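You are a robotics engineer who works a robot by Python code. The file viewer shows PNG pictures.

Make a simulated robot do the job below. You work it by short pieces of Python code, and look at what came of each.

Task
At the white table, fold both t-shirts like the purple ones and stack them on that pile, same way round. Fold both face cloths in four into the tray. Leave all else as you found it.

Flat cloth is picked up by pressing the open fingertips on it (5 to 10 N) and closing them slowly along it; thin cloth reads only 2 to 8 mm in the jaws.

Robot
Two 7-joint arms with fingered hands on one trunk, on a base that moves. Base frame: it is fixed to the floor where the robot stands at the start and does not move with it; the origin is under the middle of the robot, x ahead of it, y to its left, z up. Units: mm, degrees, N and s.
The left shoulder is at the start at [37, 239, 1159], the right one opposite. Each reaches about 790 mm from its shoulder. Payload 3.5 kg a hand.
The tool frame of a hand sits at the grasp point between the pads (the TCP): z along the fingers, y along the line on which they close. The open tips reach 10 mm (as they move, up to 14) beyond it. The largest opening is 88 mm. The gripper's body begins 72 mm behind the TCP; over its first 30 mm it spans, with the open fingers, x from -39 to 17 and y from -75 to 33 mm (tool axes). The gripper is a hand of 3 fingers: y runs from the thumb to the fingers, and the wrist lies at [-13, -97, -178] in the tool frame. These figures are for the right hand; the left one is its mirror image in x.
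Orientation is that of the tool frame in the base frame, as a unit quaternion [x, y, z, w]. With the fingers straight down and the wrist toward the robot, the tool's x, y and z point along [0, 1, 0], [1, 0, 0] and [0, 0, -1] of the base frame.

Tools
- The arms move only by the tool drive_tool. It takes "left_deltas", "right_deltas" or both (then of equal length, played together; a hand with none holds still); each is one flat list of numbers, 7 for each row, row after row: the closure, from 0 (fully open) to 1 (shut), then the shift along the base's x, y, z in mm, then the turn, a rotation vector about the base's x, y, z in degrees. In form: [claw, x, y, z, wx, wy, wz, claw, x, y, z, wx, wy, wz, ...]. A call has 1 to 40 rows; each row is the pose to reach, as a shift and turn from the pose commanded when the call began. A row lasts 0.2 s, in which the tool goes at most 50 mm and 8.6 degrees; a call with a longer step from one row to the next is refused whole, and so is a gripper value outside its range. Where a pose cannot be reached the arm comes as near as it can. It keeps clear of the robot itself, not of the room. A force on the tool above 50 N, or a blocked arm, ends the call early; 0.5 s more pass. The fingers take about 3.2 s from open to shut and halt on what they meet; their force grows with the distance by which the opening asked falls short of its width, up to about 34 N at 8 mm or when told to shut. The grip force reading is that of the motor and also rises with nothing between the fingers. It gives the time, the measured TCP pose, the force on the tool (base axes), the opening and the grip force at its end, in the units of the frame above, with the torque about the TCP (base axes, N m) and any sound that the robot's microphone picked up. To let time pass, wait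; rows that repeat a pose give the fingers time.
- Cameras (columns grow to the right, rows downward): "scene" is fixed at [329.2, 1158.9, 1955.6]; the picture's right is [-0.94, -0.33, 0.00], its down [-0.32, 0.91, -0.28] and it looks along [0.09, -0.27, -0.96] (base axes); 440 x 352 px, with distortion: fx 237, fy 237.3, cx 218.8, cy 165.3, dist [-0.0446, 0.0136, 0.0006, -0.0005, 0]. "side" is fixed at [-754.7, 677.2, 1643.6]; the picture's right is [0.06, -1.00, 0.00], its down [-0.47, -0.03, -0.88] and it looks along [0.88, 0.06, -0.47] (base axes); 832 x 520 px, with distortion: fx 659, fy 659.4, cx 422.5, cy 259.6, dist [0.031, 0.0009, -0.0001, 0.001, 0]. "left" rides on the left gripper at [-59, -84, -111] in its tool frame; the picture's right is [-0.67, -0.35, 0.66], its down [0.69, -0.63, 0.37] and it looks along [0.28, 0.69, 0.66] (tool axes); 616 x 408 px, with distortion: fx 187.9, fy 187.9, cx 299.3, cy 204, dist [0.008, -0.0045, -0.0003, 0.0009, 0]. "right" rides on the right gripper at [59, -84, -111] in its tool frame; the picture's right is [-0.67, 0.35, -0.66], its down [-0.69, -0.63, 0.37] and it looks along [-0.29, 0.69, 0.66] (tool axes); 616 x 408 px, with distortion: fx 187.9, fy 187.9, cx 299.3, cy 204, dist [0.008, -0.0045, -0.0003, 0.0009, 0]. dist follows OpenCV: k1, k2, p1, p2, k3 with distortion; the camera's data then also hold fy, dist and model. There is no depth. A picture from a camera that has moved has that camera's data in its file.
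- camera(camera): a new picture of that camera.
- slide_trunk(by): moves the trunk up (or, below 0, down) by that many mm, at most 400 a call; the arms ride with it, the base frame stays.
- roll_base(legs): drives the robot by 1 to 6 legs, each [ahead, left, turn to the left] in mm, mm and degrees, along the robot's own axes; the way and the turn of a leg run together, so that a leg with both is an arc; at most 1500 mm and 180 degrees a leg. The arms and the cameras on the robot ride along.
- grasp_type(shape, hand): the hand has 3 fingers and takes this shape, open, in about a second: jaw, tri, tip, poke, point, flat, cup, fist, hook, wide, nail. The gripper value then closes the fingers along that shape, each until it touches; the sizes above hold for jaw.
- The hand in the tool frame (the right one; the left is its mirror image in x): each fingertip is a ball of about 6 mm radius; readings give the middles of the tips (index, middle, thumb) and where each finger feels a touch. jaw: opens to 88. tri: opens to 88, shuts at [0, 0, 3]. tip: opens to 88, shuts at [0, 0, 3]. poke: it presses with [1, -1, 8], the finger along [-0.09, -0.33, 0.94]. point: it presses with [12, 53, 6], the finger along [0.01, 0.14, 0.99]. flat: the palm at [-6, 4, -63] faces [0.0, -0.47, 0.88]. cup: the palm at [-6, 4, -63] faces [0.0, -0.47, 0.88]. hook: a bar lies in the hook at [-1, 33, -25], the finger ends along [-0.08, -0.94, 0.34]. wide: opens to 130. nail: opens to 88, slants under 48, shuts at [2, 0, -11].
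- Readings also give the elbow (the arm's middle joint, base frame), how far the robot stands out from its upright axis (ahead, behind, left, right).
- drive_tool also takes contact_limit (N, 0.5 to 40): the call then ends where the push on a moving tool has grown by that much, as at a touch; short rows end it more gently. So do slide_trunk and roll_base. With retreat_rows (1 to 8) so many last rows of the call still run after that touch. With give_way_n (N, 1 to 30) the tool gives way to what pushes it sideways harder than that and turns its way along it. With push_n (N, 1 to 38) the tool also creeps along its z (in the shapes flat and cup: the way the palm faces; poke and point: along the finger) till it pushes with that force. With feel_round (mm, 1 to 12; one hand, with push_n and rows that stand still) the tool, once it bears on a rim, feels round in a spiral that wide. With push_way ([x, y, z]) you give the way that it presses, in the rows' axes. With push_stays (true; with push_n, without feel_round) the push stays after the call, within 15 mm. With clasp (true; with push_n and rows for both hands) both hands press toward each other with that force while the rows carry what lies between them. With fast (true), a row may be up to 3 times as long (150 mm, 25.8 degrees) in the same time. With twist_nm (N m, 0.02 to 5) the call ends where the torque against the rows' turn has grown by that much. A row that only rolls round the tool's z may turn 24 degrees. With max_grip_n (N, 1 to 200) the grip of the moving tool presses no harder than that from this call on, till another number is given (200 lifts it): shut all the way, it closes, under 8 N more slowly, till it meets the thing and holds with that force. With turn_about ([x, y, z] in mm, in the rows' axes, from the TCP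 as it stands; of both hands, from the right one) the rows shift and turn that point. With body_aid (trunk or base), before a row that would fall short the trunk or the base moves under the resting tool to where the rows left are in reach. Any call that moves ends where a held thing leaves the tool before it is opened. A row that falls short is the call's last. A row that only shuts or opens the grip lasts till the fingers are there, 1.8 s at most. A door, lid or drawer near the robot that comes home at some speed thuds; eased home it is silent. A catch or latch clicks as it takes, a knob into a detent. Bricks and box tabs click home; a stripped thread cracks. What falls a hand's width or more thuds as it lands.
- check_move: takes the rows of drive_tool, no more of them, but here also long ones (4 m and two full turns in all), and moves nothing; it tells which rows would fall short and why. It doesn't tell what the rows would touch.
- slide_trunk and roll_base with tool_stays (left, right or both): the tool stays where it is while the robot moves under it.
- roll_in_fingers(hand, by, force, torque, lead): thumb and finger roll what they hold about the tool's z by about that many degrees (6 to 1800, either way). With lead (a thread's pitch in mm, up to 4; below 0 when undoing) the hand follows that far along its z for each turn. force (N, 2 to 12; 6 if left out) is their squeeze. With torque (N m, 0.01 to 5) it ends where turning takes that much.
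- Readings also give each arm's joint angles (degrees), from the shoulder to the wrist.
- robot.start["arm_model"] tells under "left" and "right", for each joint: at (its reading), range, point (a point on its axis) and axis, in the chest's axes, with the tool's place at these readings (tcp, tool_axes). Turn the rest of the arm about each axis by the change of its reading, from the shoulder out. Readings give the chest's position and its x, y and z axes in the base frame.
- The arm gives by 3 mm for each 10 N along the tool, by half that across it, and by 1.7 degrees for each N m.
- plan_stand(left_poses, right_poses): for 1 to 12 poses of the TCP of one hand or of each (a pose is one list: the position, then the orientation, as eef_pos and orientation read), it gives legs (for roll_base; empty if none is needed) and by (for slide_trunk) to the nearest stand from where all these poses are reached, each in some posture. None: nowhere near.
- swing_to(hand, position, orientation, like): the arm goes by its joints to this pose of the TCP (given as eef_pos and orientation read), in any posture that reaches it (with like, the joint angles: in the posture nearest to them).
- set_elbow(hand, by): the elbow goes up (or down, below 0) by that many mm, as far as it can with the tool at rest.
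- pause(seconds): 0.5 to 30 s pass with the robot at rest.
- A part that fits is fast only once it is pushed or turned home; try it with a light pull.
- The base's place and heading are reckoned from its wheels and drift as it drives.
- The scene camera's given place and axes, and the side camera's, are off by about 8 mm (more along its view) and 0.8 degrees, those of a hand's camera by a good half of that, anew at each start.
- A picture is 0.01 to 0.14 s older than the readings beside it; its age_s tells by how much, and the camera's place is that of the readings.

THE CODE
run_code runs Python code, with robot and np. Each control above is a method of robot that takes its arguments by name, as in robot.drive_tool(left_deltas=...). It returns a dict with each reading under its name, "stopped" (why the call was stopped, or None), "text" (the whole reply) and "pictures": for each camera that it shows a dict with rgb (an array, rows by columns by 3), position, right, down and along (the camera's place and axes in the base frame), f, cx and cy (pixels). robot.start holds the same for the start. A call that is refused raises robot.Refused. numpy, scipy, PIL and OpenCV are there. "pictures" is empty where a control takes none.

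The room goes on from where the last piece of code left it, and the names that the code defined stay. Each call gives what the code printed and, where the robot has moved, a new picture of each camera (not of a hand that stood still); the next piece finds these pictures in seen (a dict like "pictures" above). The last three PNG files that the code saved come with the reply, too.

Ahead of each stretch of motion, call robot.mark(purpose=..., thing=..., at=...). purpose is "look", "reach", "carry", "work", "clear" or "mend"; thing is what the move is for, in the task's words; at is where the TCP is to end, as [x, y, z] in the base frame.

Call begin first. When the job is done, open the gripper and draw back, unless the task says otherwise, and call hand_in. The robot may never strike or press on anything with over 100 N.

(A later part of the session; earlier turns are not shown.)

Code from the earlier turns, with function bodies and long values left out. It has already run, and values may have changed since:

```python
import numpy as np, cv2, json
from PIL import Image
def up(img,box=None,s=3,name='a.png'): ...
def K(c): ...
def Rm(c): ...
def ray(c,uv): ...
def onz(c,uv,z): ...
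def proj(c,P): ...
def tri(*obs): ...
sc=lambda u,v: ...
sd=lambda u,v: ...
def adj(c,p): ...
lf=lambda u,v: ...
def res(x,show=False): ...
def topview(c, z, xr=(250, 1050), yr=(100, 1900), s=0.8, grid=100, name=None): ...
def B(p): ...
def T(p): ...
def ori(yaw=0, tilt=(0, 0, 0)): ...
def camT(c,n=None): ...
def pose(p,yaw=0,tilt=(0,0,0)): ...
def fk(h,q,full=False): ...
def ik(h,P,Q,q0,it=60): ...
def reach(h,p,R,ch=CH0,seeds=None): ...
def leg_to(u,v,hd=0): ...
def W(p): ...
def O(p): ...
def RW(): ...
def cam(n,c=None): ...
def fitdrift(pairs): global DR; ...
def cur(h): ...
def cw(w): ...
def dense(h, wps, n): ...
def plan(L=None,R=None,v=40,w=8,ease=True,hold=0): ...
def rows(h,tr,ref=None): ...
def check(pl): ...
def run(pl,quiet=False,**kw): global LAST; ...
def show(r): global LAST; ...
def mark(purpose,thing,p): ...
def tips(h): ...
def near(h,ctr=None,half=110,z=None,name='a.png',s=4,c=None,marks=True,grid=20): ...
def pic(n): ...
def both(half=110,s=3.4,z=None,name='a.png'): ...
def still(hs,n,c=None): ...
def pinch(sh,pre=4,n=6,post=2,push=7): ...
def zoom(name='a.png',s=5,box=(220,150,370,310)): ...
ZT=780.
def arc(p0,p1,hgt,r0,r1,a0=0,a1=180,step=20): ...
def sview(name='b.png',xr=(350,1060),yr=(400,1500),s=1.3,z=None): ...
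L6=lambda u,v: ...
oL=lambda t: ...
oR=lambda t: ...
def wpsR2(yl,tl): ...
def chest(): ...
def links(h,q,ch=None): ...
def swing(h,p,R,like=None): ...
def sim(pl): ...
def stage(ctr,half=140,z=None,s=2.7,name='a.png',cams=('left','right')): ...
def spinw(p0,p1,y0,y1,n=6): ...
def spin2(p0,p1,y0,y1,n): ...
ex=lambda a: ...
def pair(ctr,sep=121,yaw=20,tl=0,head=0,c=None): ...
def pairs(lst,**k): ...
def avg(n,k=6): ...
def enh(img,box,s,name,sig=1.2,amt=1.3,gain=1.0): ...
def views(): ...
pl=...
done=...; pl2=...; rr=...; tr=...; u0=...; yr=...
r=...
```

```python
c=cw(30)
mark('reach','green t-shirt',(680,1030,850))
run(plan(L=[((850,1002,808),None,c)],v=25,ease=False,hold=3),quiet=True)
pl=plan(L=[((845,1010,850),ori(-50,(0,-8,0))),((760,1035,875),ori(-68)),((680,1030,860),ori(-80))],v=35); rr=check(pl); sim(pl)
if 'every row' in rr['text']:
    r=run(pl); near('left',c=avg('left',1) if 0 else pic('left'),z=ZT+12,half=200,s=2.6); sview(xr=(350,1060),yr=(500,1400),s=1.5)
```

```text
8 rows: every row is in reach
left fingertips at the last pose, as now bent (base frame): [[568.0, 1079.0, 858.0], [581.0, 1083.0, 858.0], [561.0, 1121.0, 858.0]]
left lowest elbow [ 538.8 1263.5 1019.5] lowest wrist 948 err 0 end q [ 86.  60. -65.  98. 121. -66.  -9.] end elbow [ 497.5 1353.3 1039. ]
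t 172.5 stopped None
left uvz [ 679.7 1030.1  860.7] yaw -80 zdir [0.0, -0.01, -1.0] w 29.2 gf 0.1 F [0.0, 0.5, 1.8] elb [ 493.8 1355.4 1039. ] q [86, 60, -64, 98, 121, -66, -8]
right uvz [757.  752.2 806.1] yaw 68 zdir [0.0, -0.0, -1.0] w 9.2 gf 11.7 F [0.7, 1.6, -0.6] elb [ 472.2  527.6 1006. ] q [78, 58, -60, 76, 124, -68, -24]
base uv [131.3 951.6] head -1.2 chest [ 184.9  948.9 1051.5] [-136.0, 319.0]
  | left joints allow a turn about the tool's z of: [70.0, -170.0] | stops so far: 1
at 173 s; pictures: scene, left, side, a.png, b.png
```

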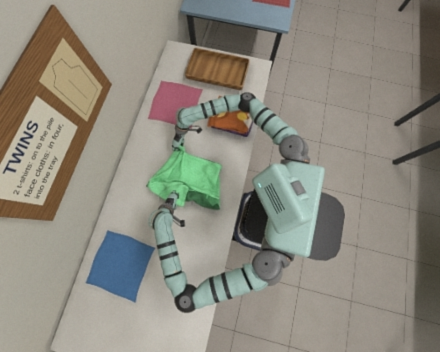

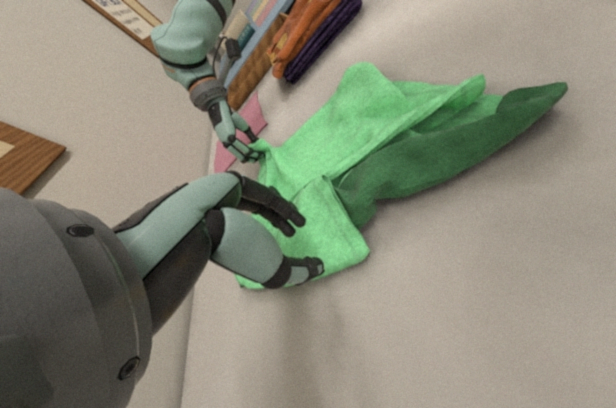

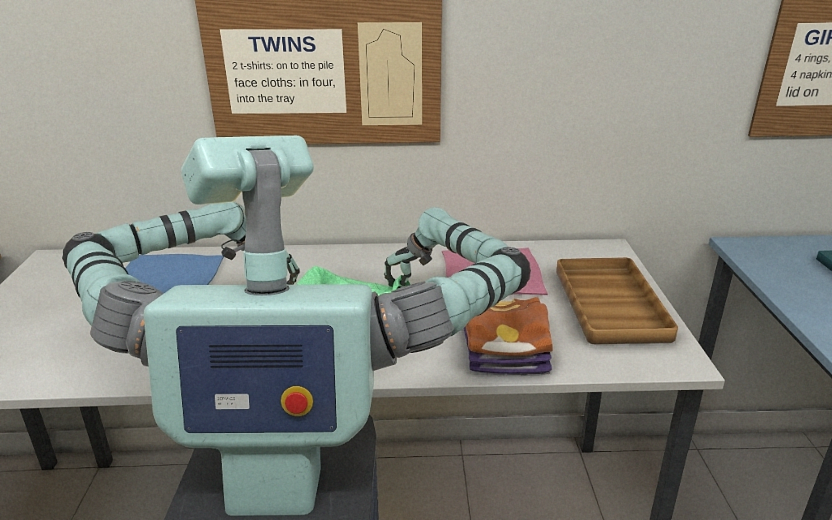

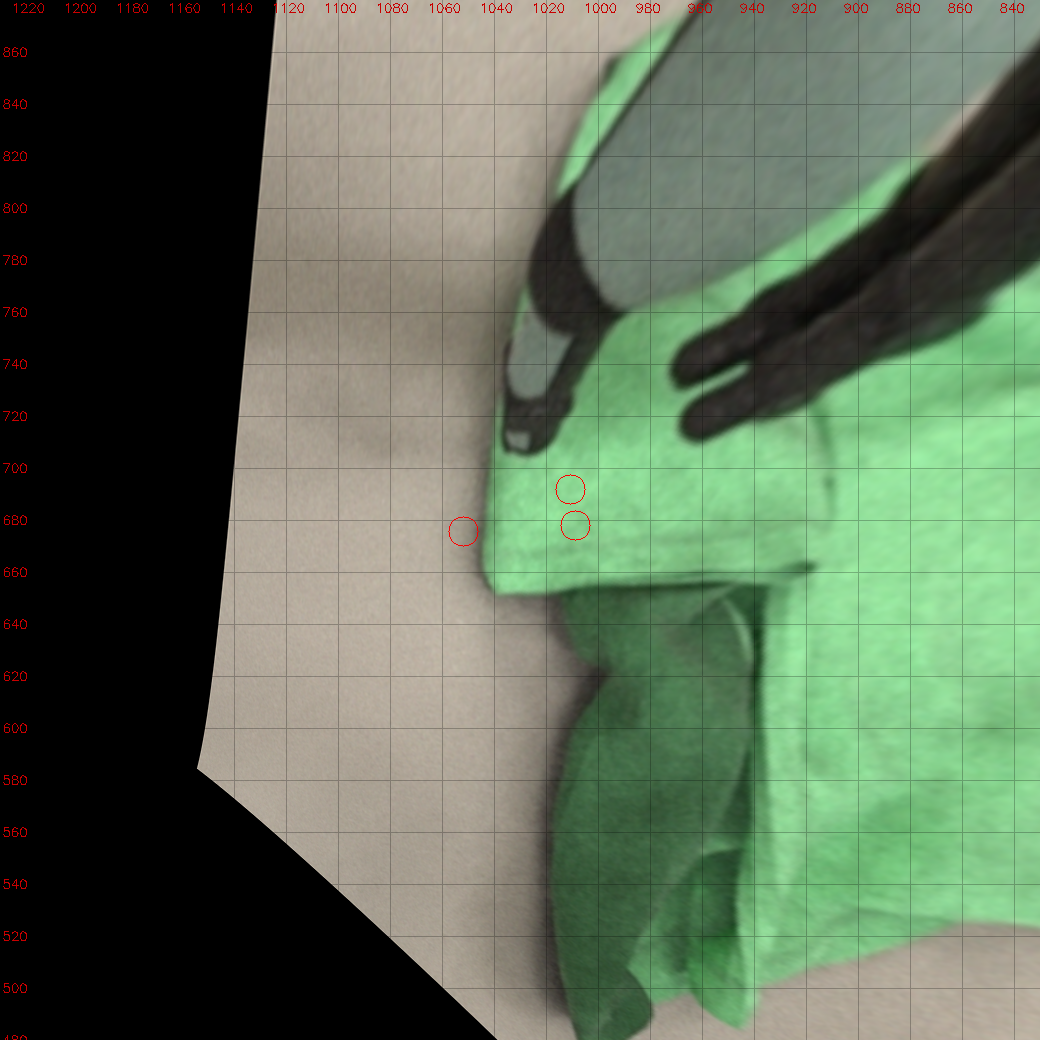

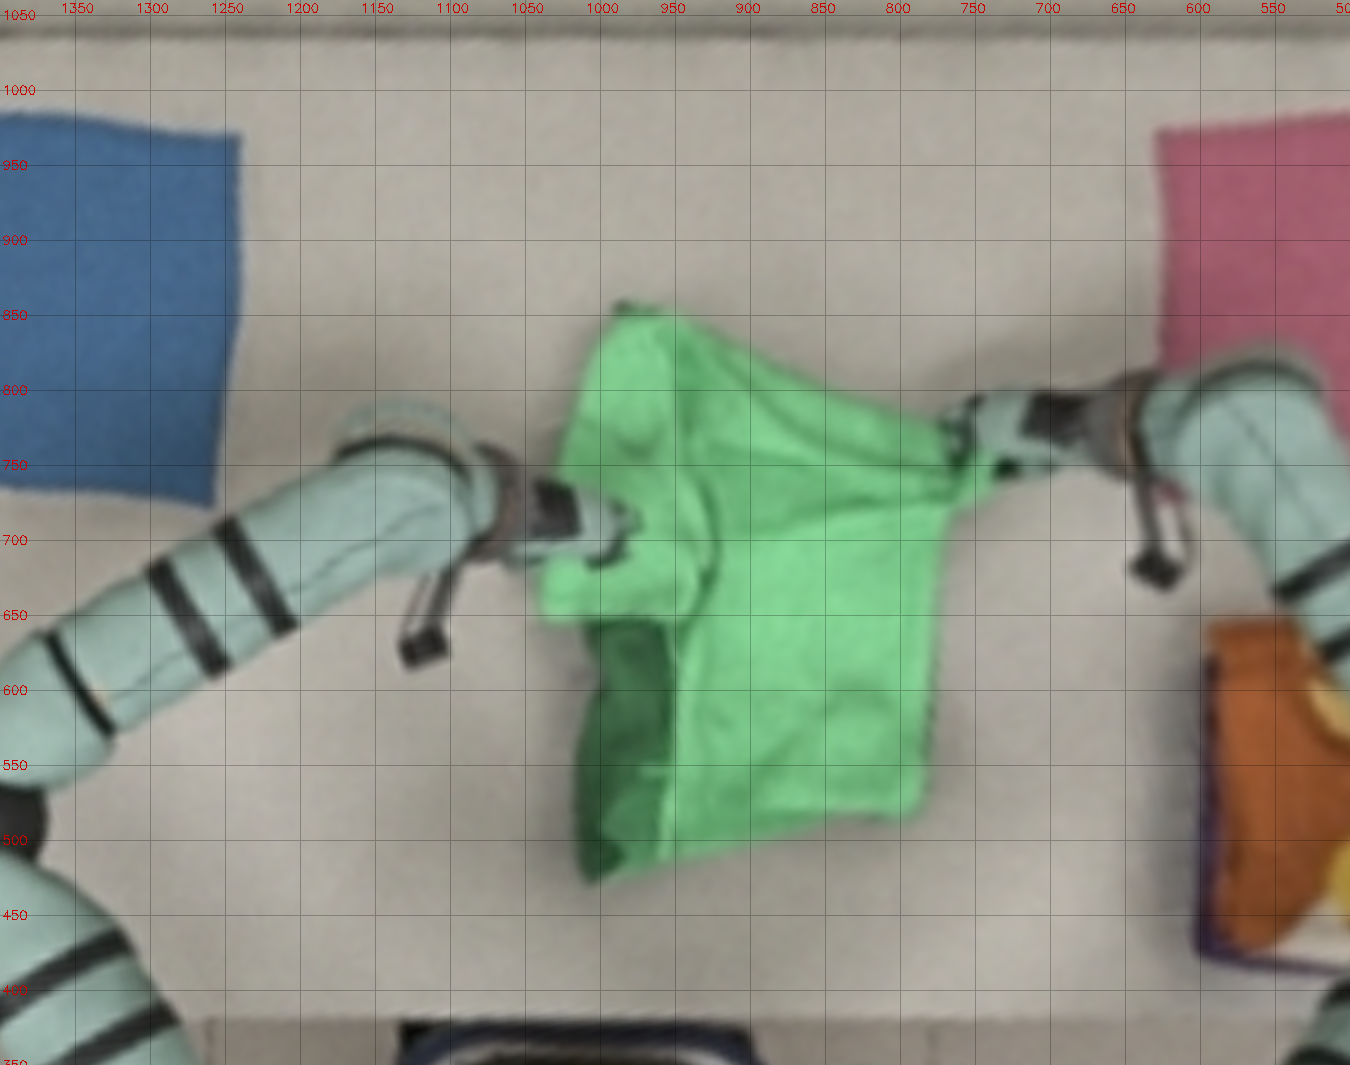

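```python
mark('reach','green t-shirt',(702,1020,792))
run(plan(L=[((700,1021,825),ori(-84)*ex(-3),cw(27)),((702,1020,796),ori(-85)*ex(-3),cw(27))],v=25),quiet=True)
r=pinch({'left':(0,-6)},pre=5,n=6,push=8); print(tips('left')); zoom(box=(200,120,420,330),s=3.4)
```

```text
t 176.9 stopped None
left uvz [ 702.2 1012.9  790. ] yaw -85 zdir [0.01, -0.05, -1.0] w 10.4 gf 12.0 F [1.9, 1.7, 9.3] elb [ 502.6 1327.3  985. ] q [78, 50, -62, 86, 120, -64, -24]
right uvz [756.8 752.  806.1] yaw 68 zdir [0.0, -0.0, -1.0] w 9.2 gf 11.8 F [0.7, 2.0, -0.4] elb [ 472.4  528.6 1006. ] q [78, 58, -60, 76, 124, -68, -24]
base uv [131.3 951.6] head -1.2 chest [ 184.2  948.8 1051.6] [-136.0, 319.0]
  | left joints allow a turn about the tool's z of: [220.0, -130.0] | stops so far: 1
[[ 698.3 1003.8  787.8]
 [ 711.9 1004.5  788.7]
 [ 700.3 1017.8  789.1]]
at 178 s; pictures: scene, left, side, a.png
```

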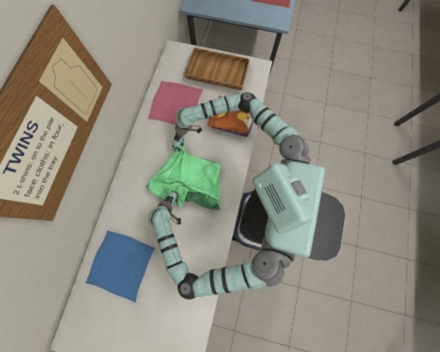

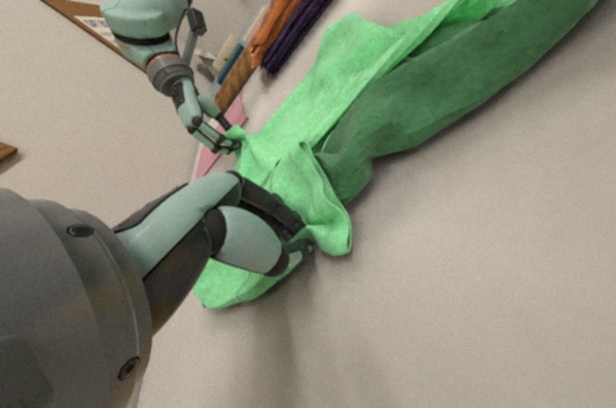

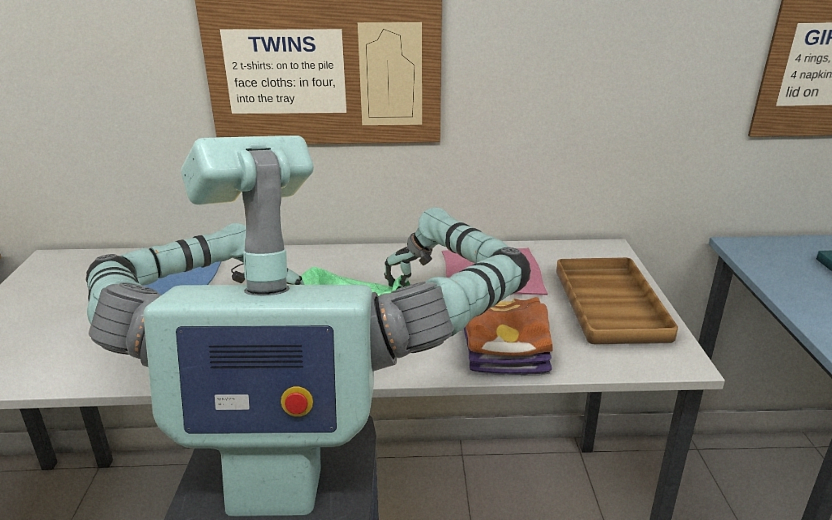

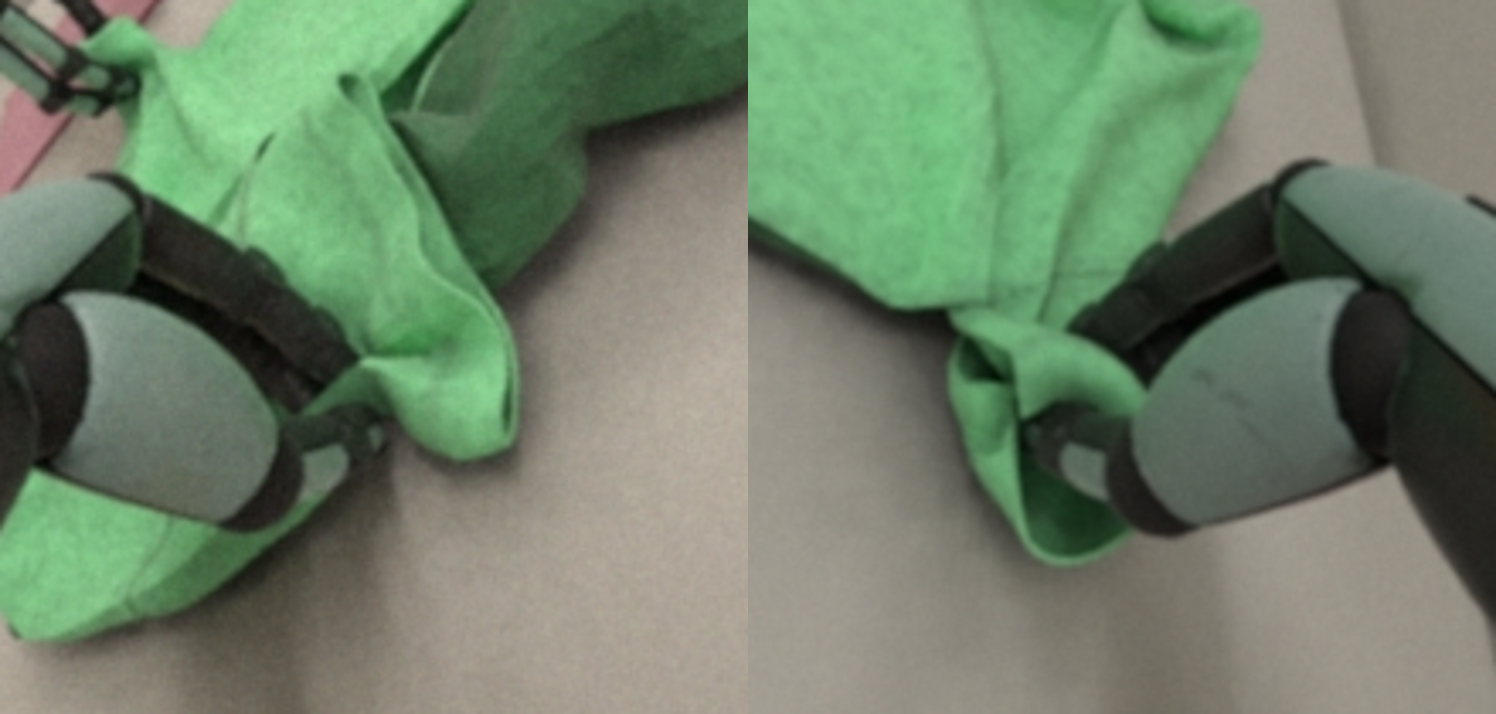

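```python
mark('work','green t-shirt',(560,742,1150))
pl=plan(L=[((715,1080,860),ori(-75)),((690,1115,980),ori(-65,(0,-5,0))),((610,1122,1120),ori(-58,(0,-10,0))),((550,1122,1195),ori(-52,(0,-12,0)))],
        R=[((735,748,860),ori(66)),((685,744,960),ori(62,(0,-5,0))),((610,742,1085),ori(58,(0,-10,0))),((550,742,1150),ori(52,(0,-12,0)))],v=35); rr=check(pl); sim(pl)
def views2():
    up(pic('side')['rgb'],(150,40,500,340),3.5,'a.png')
    Image.fromarray(np.hstack([np.array(up(pic('left')['rgb'],(220,0,616,400),1.9,'tmp.jpg')),np.array(up(pic('right')['rgb'],(0,0,396,400),1.9,'tmp.jpg'))])).save('c.png')
    up(pic('scene')['rgb'],(110,90,290,290),5,'b.png')
if 'every row' in rr['text']:
    r=run(pl); views2()
```

```text
15 rows: every row is in reach
left fingertips at the last pose, as now bent (base frame): [[430.0, 1169.0, 1191.0], [440.0, 1178.0, 1193.0], [423.0, 1181.0, 1191.0]]
right fingertips at the last pose, as now bent (base frame): [[472.0, 809.0, 1148.0], [482.0, 802.0, 1151.0], [468.0, 796.0, 1150.0]]
left lowest elbow [ 501.7 1333.3  991.6] lowest wrist 931 err 0 end q [124.  91. -52. 115. 145. -95.  40.] end elbow [ 367.2 1423.1 1196.3]
right lowest elbow [ 474.6  524.5 1007.7] lowest wrist 948 err 0 end q [113.  97. -48. 121. 142. -87.  31.] end elbow [ 330.7  445.8 1172.3]
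t 182.1 stopped None
left uvz [ 550.7 1122.4 1191.9] yaw -53 zdir [0.2, 0.0, -0.98] w 9.4 gf 12.1 F [1.2, -0.7, 1.1] elb [ 369.7 1423.9 1195. ] q [124, 90, -51, 115, 146, -96, 42]
right uvz [ 550.3  742.7 1150.1] yaw 52 zdir [0.2, -0.0, -0.98] w 9.2 gf 12.0 F [1.4, 2.4, 0.9] elb [ 329.4  448.2 1172. ] q [112, 97, -47, 120, 143, -88, 32]
base uv [131.3 951.6] head -1.2 chest [ 183.8  949.  1050.5] [-136.0, 319.0]
  | left joints allow a turn about the tool's z of: [30.0, -100.0] | right joints allow a turn about the tool's z of: [100.0, -30.0] | stops so far: 1
at 185 s; pictures: scene, right, left, side, a.png, c.png, b.png
```

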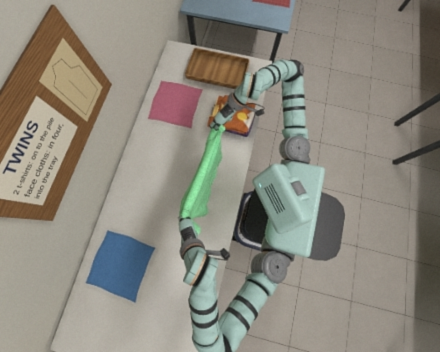

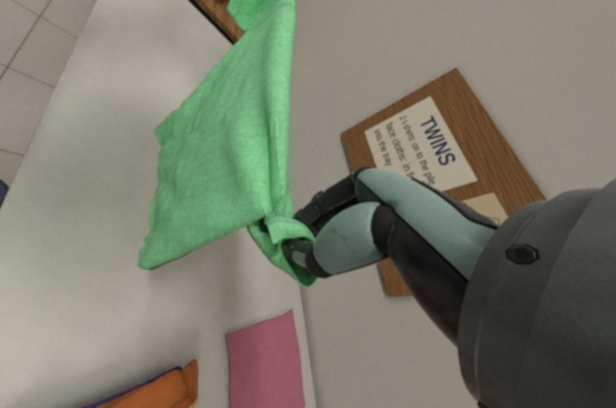

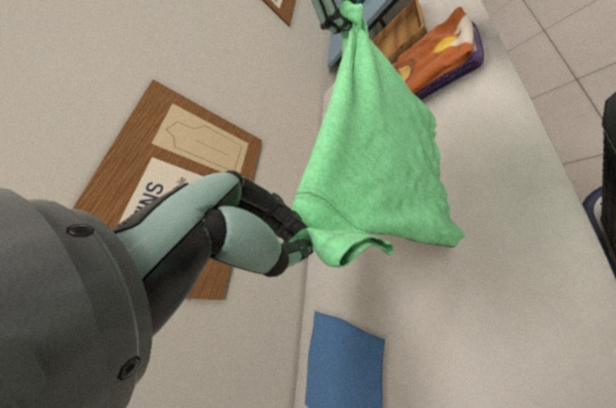

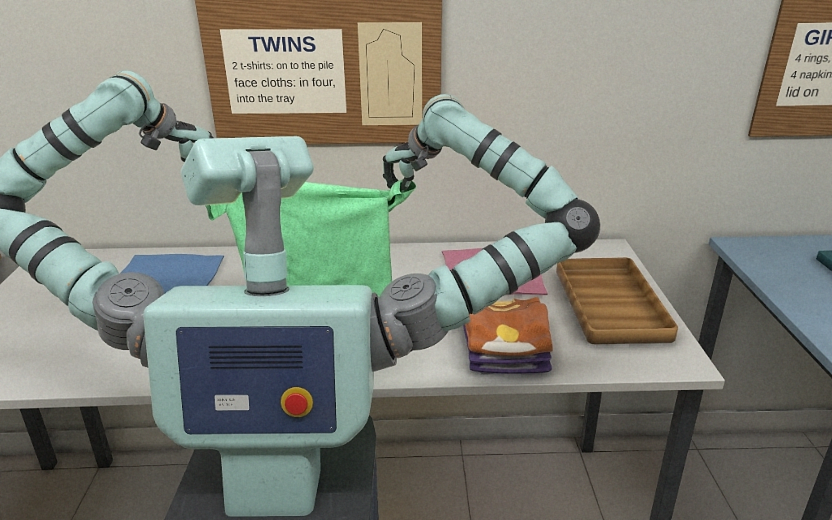

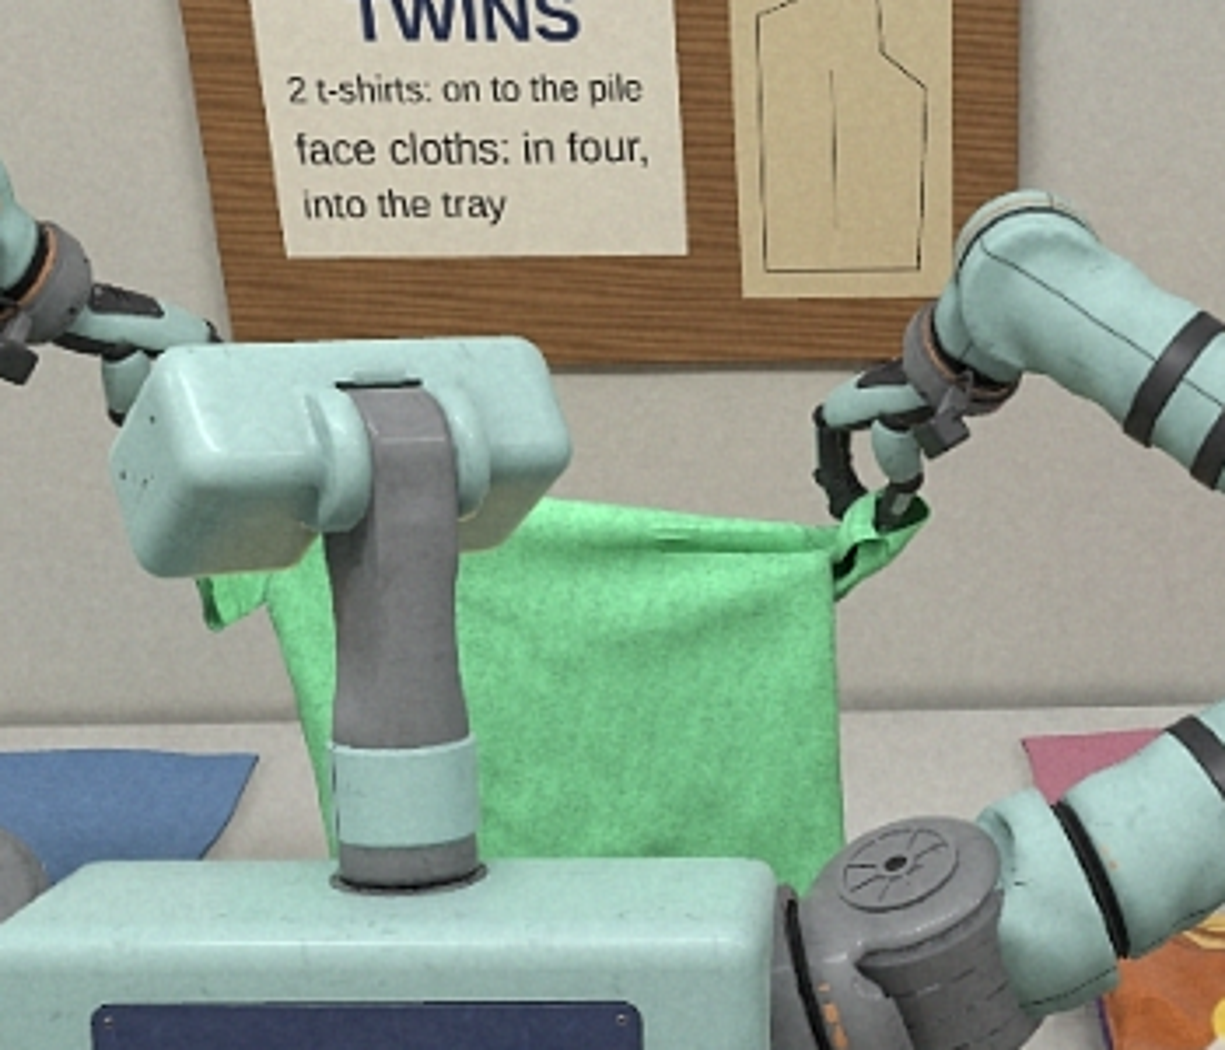

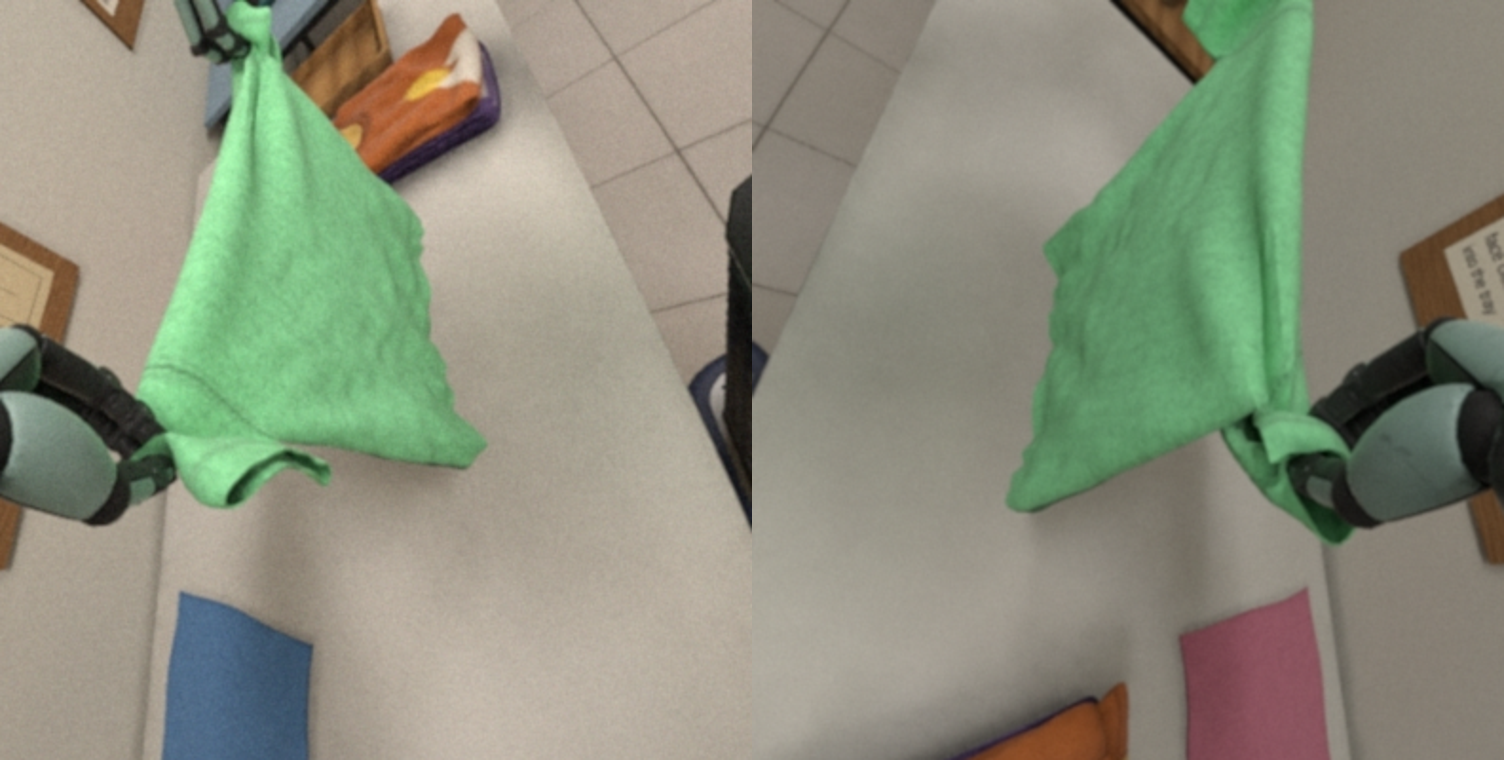

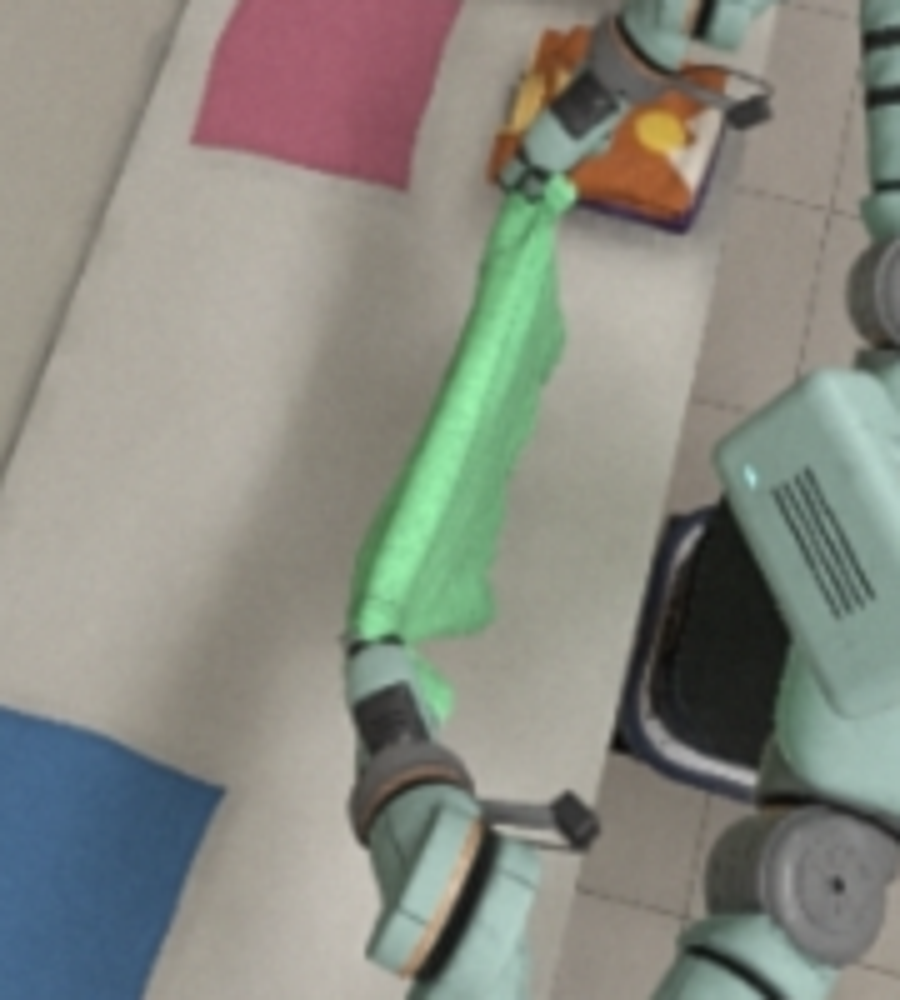

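```python
cl,cr=cam('left'),cam('right')
print(tri((cl,(472,238)),(cr,(155,129))),tri((cl,(440,113)),(cr,(138,266))))
pl=plan(L=[((640,1122,1150),ori(-54,(0,-12,0))),((740,1122,1075),ori(-56,(0,-15,0))),((830,1122,990),ori(-58,(0,-22,0))),((890,1122,925),ori(-58,(0,-26,0)))],
        R=[((630,742,1110),ori(54,(0,-12,0))),((720,742,1040),ori(56,(0,-15,0))),((800,742,970),ori(58,(0,-20,0))),((855,742,920),ori(58,(0,-24,0)))],v=35); rr=check(pl); sim(pl)
```

```text
(array([ 517.9, 1045.1,  850.4]), [3.9, 3.9]) (array([522. , 766.8, 877.6]), [4.0, 4.0])
14 rows: every row is in reach
left fingertips at the last pose, as now bent (base frame): [[767.0, 1207.0, 924.0], [777.0, 1214.0, 929.0], [762.0, 1219.0, 923.0]]
right fingertips at the last pose, as now bent (base frame): [[774.0, 843.0, 918.0], [784.0, 837.0, 923.0], [771.0, 830.0, 920.0]]
left lowest elbow [ 513.8 1323.  1028.4] lowest wrist 1035 err 0 end q [ 86.  52. -52.  64. 104. -53. -27.] end elbow [ 513.8 1323.  1028.4]
right lowest elbow [ 485.9  536.5 1026.4] lowest wrist 1033 err 0 end q [ 83.  57. -51.  72. 106. -54. -24.] end elbow [ 485.9  536.5 1026.4]
at 185 s; pictures: scene, side
```

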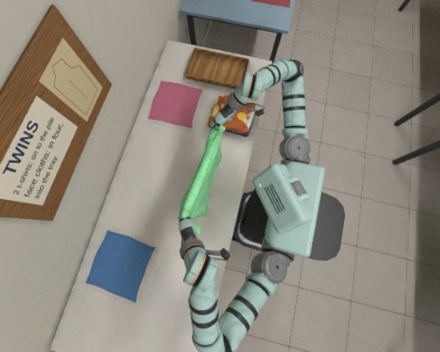

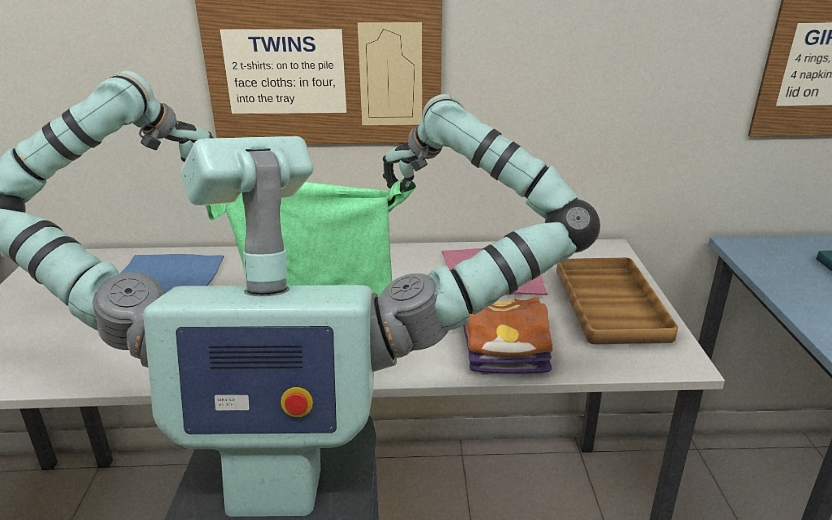

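```python
mark('carry','green t-shirt',(825,745,930))
pl=plan(L=[((590,1125,1132),ori(-54,(0,-12,0))),((715,1125,1078),ori(-56,(0,-15,0))),((820,1125,998),ori(-58,(0,-22,0))),((890,1125,930),ori(-58,(0,-26,0)))],
        R=[((585,745,1066),ori(54,(0,-12,0))),((695,745,1018),ori(56,(0,-15,0))),((772,745,966),ori(58,(0,-20,0))),((825,745,930),ori(58,(0,-22,0)))],v=40); rr=check(pl); sim(pl)
if 'every row' in rr['text']:
    r=run(pl); views2(); sview(xr=(350,1060),yr=(500,1400),s=1.5)
```

```text
13 rows: every row is in reach
left fingertips at the last pose, as now bent (base frame): [[767.0, 1210.0, 929.0], [776.0, 1217.0, 934.0], [762.0, 1222.0, 928.0]]
right fingertips at the last pose, as now bent (base frame): [[744.0, 843.0, 928.0], [754.0, 836.0, 933.0], [741.0, 829.0, 930.0]]
left lowest elbow [ 513.3 1325.  1034.1] lowest wrist 1040 err 0 end q [ 87.  53. -53.  64. 106. -52. -27.] end elbow [ 513.3 1325.  1034.1]
right lowest elbow [ 471.9  516.7 1043. ] lowest wrist 1045 err 0 end q [ 85.  63. -55.  81. 106. -54. -17.] end elbow [ 471.9  516.7 1043. ]
t 188.5 stopped None
left uvz [ 889.8 1124.7  929.9] yaw -61 zdir [0.44, -0.0, -0.9] w 9.4 gf 11.4 F [-0.1, 0.0, 2.5] elb [ 510.1 1330.5 1037. ] q [87, 54, -54, 66, 105, -52, -26]
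right uvz [825.4 744.1 930.7] yaw 60 zdir [0.38, 0.01, -0.93] w 9.2 gf 11.7 F [0.8, 2.7, 1.0] elb [ 466.8  515.1 1049. ] q [85, 64, -56, 82, 107, -53, -17]
base uv [131.3 951.6] head -1.2 chest [ 185.4  948.9 1050.8] [-136.0, 319.0]
  | left joints allow a turn about the tool's z of: [40.0, -150.0] | right joints allow a turn about the tool's z of: [130.0, -70.0] | stops so far: 1
at 189 s; pictures: scene, right, left, side, a.png, c.png, b.png
```

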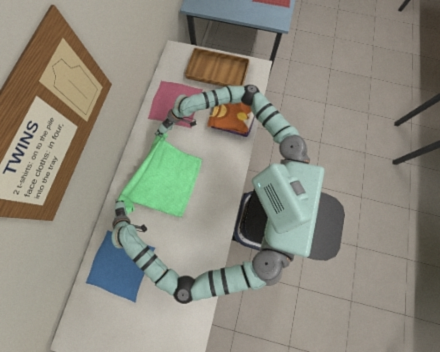

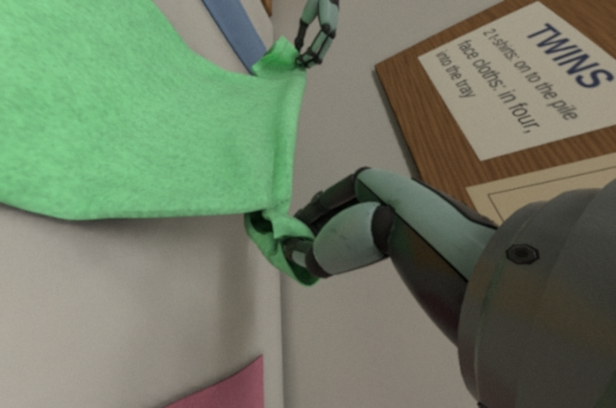

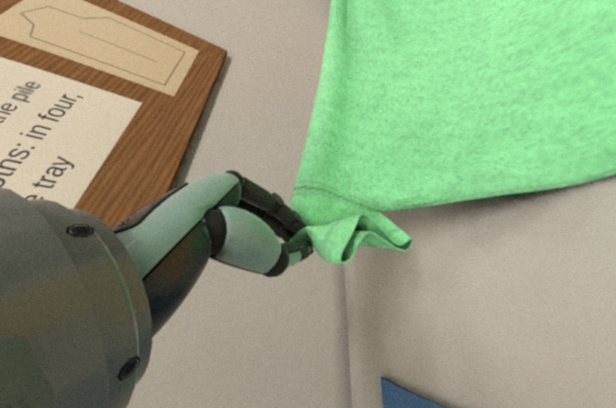

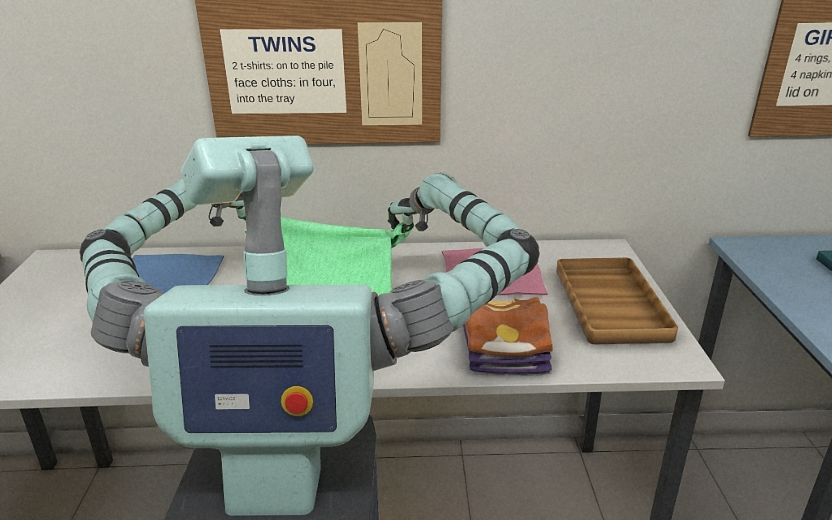

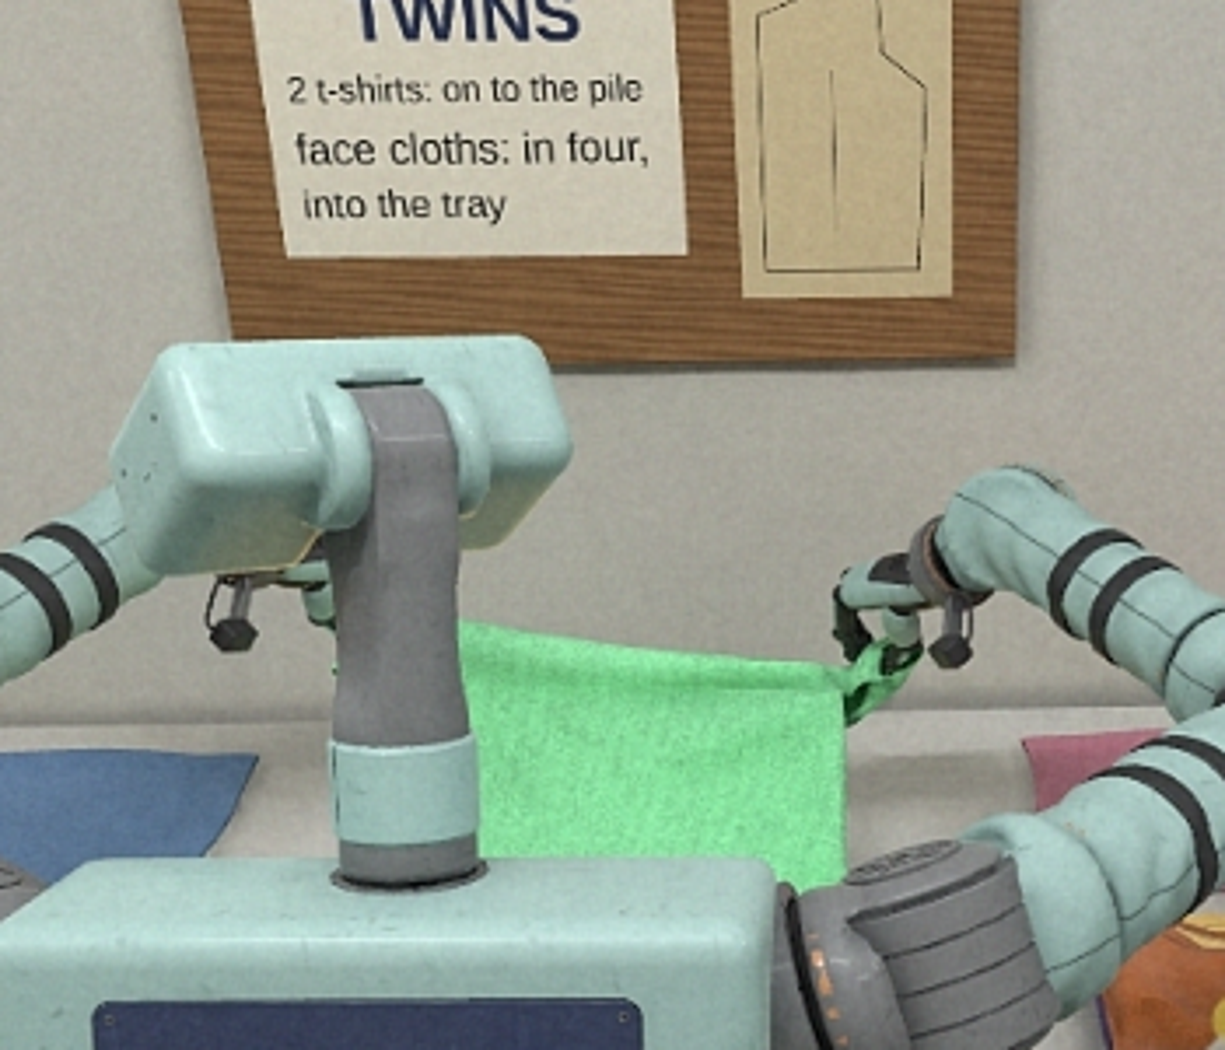

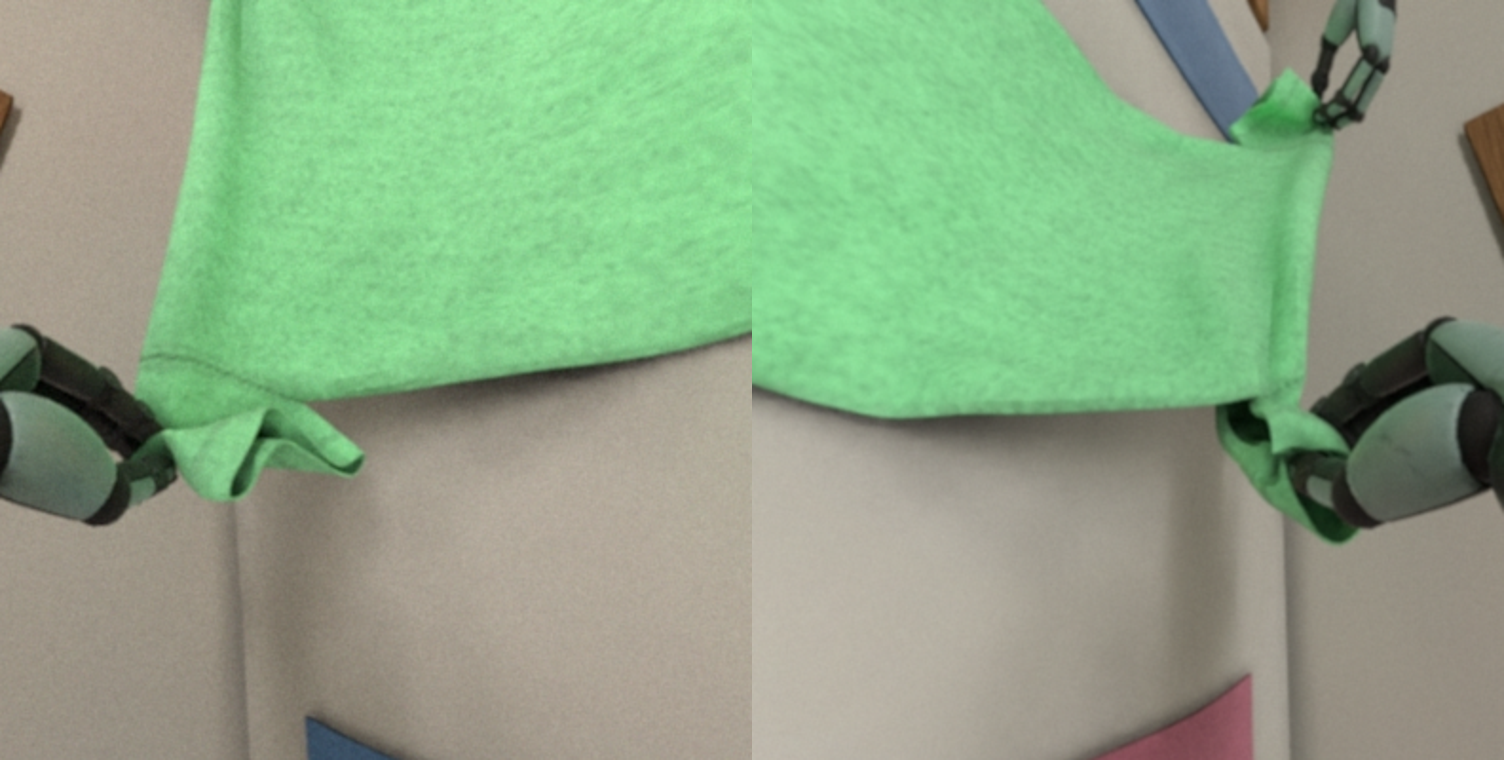

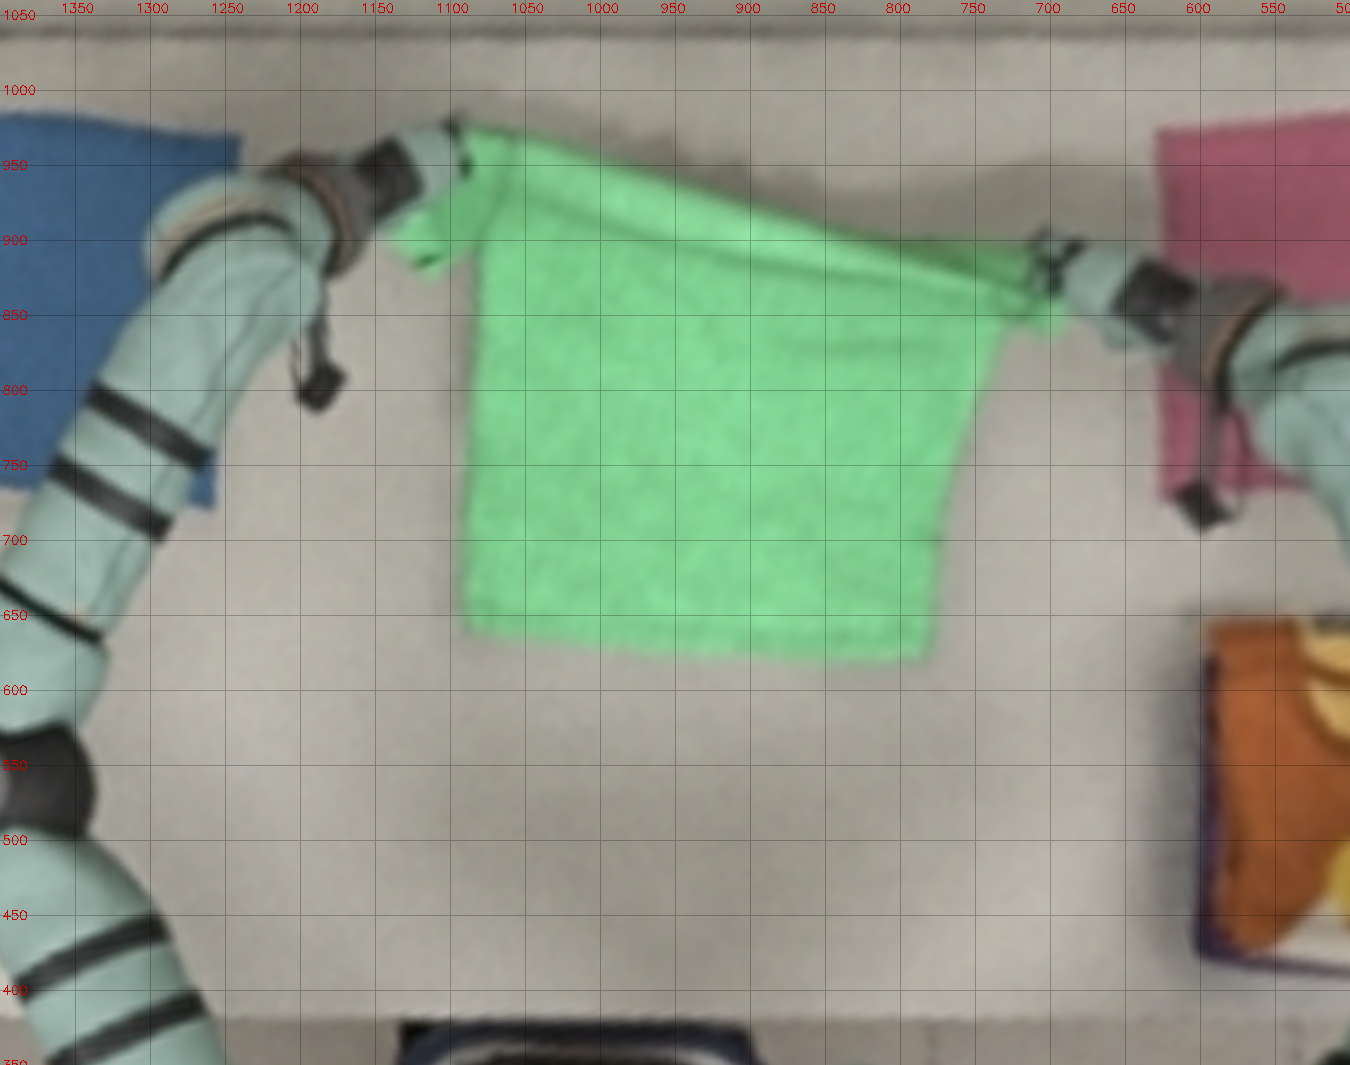

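```python
mark('work','green t-shirt',(697,742,803))
pl=plan(L=[((873,1125,900),None),((828,1126,858),ori(-60,(0,-20,0))),((787,1127,823),ori(-62,(0,-14,0))),((765,1128,803),ori(-63,(0,-10,0)))],
        R=[((808,745,900),None),((763,744,858),ori(60,(0,-18,0))),((720,743,823),ori(64,(0,-10,0))),((697,742,803),ori(68,(0,-5,0)))],v=25); rr=check(pl); sim(pl)
if 'every row' in rr['text']:
    r=run(pl); views2(); sview(xr=(350,1060),yr=(500,1400),s=1.5)
```

```text
9 rows: every row is in reach
left fingertips at the last pose, as now bent (base frame): [[641.0, 1199.0, 802.0], [652.0, 1205.0, 804.0], [637.0, 1212.0, 802.0]]
right fingertips at the last pose, as now bent (base frame): [[614.0, 826.0, 800.0], [626.0, 822.0, 802.0], [614.0, 812.0, 803.0]]
left lowest elbow [ 467.6 1384.  1001.9] lowest wrist 932 err 0 end q [ 73.  63. -59.  88. 106. -51. -17.] end elbow [ 467.6 1384.  1001.9]
right lowest elbow [ 429.3  476.  1016.2] lowest wrist 936 err 0 end q [ 72.  70. -61.  98. 115. -55. -20.] end elbow [ 429.3  476.  1016.2]
t 191.1 stopped None
left uvz [ 764.5 1127.8  803.2] yaw -63 zdir [0.18, -0.0, -0.98] w 9.4 gf 11.9 F [0.6, 0.2, 2.8] elb [ 464.3 1388.  1004. ] q [74, 64, -60, 89, 106, -50, -16]
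right uvz [696.4 742.2 803.1] yaw 68 zdir [0.09, -0.0, -1.0] w 9.2 gf 11.8 F [0.0, 3.8, -0.8] elb [ 423.2  476.8 1016. ] q [71, 71, -59, 99, 115, -55, -20]
base uv [131.3 951.6] head -1.2 chest [ 184.9  949.  1050.8] [-136.0, 319.0]
  | left joints allow a turn about the tool's z of: [220.0, -120.0] | right joints allow a turn about the tool's z of: [120.0, -230.0] | stops so far: 1
at 191 s; pictures: scene, right, left, side, a.png, c.png, b.png
```

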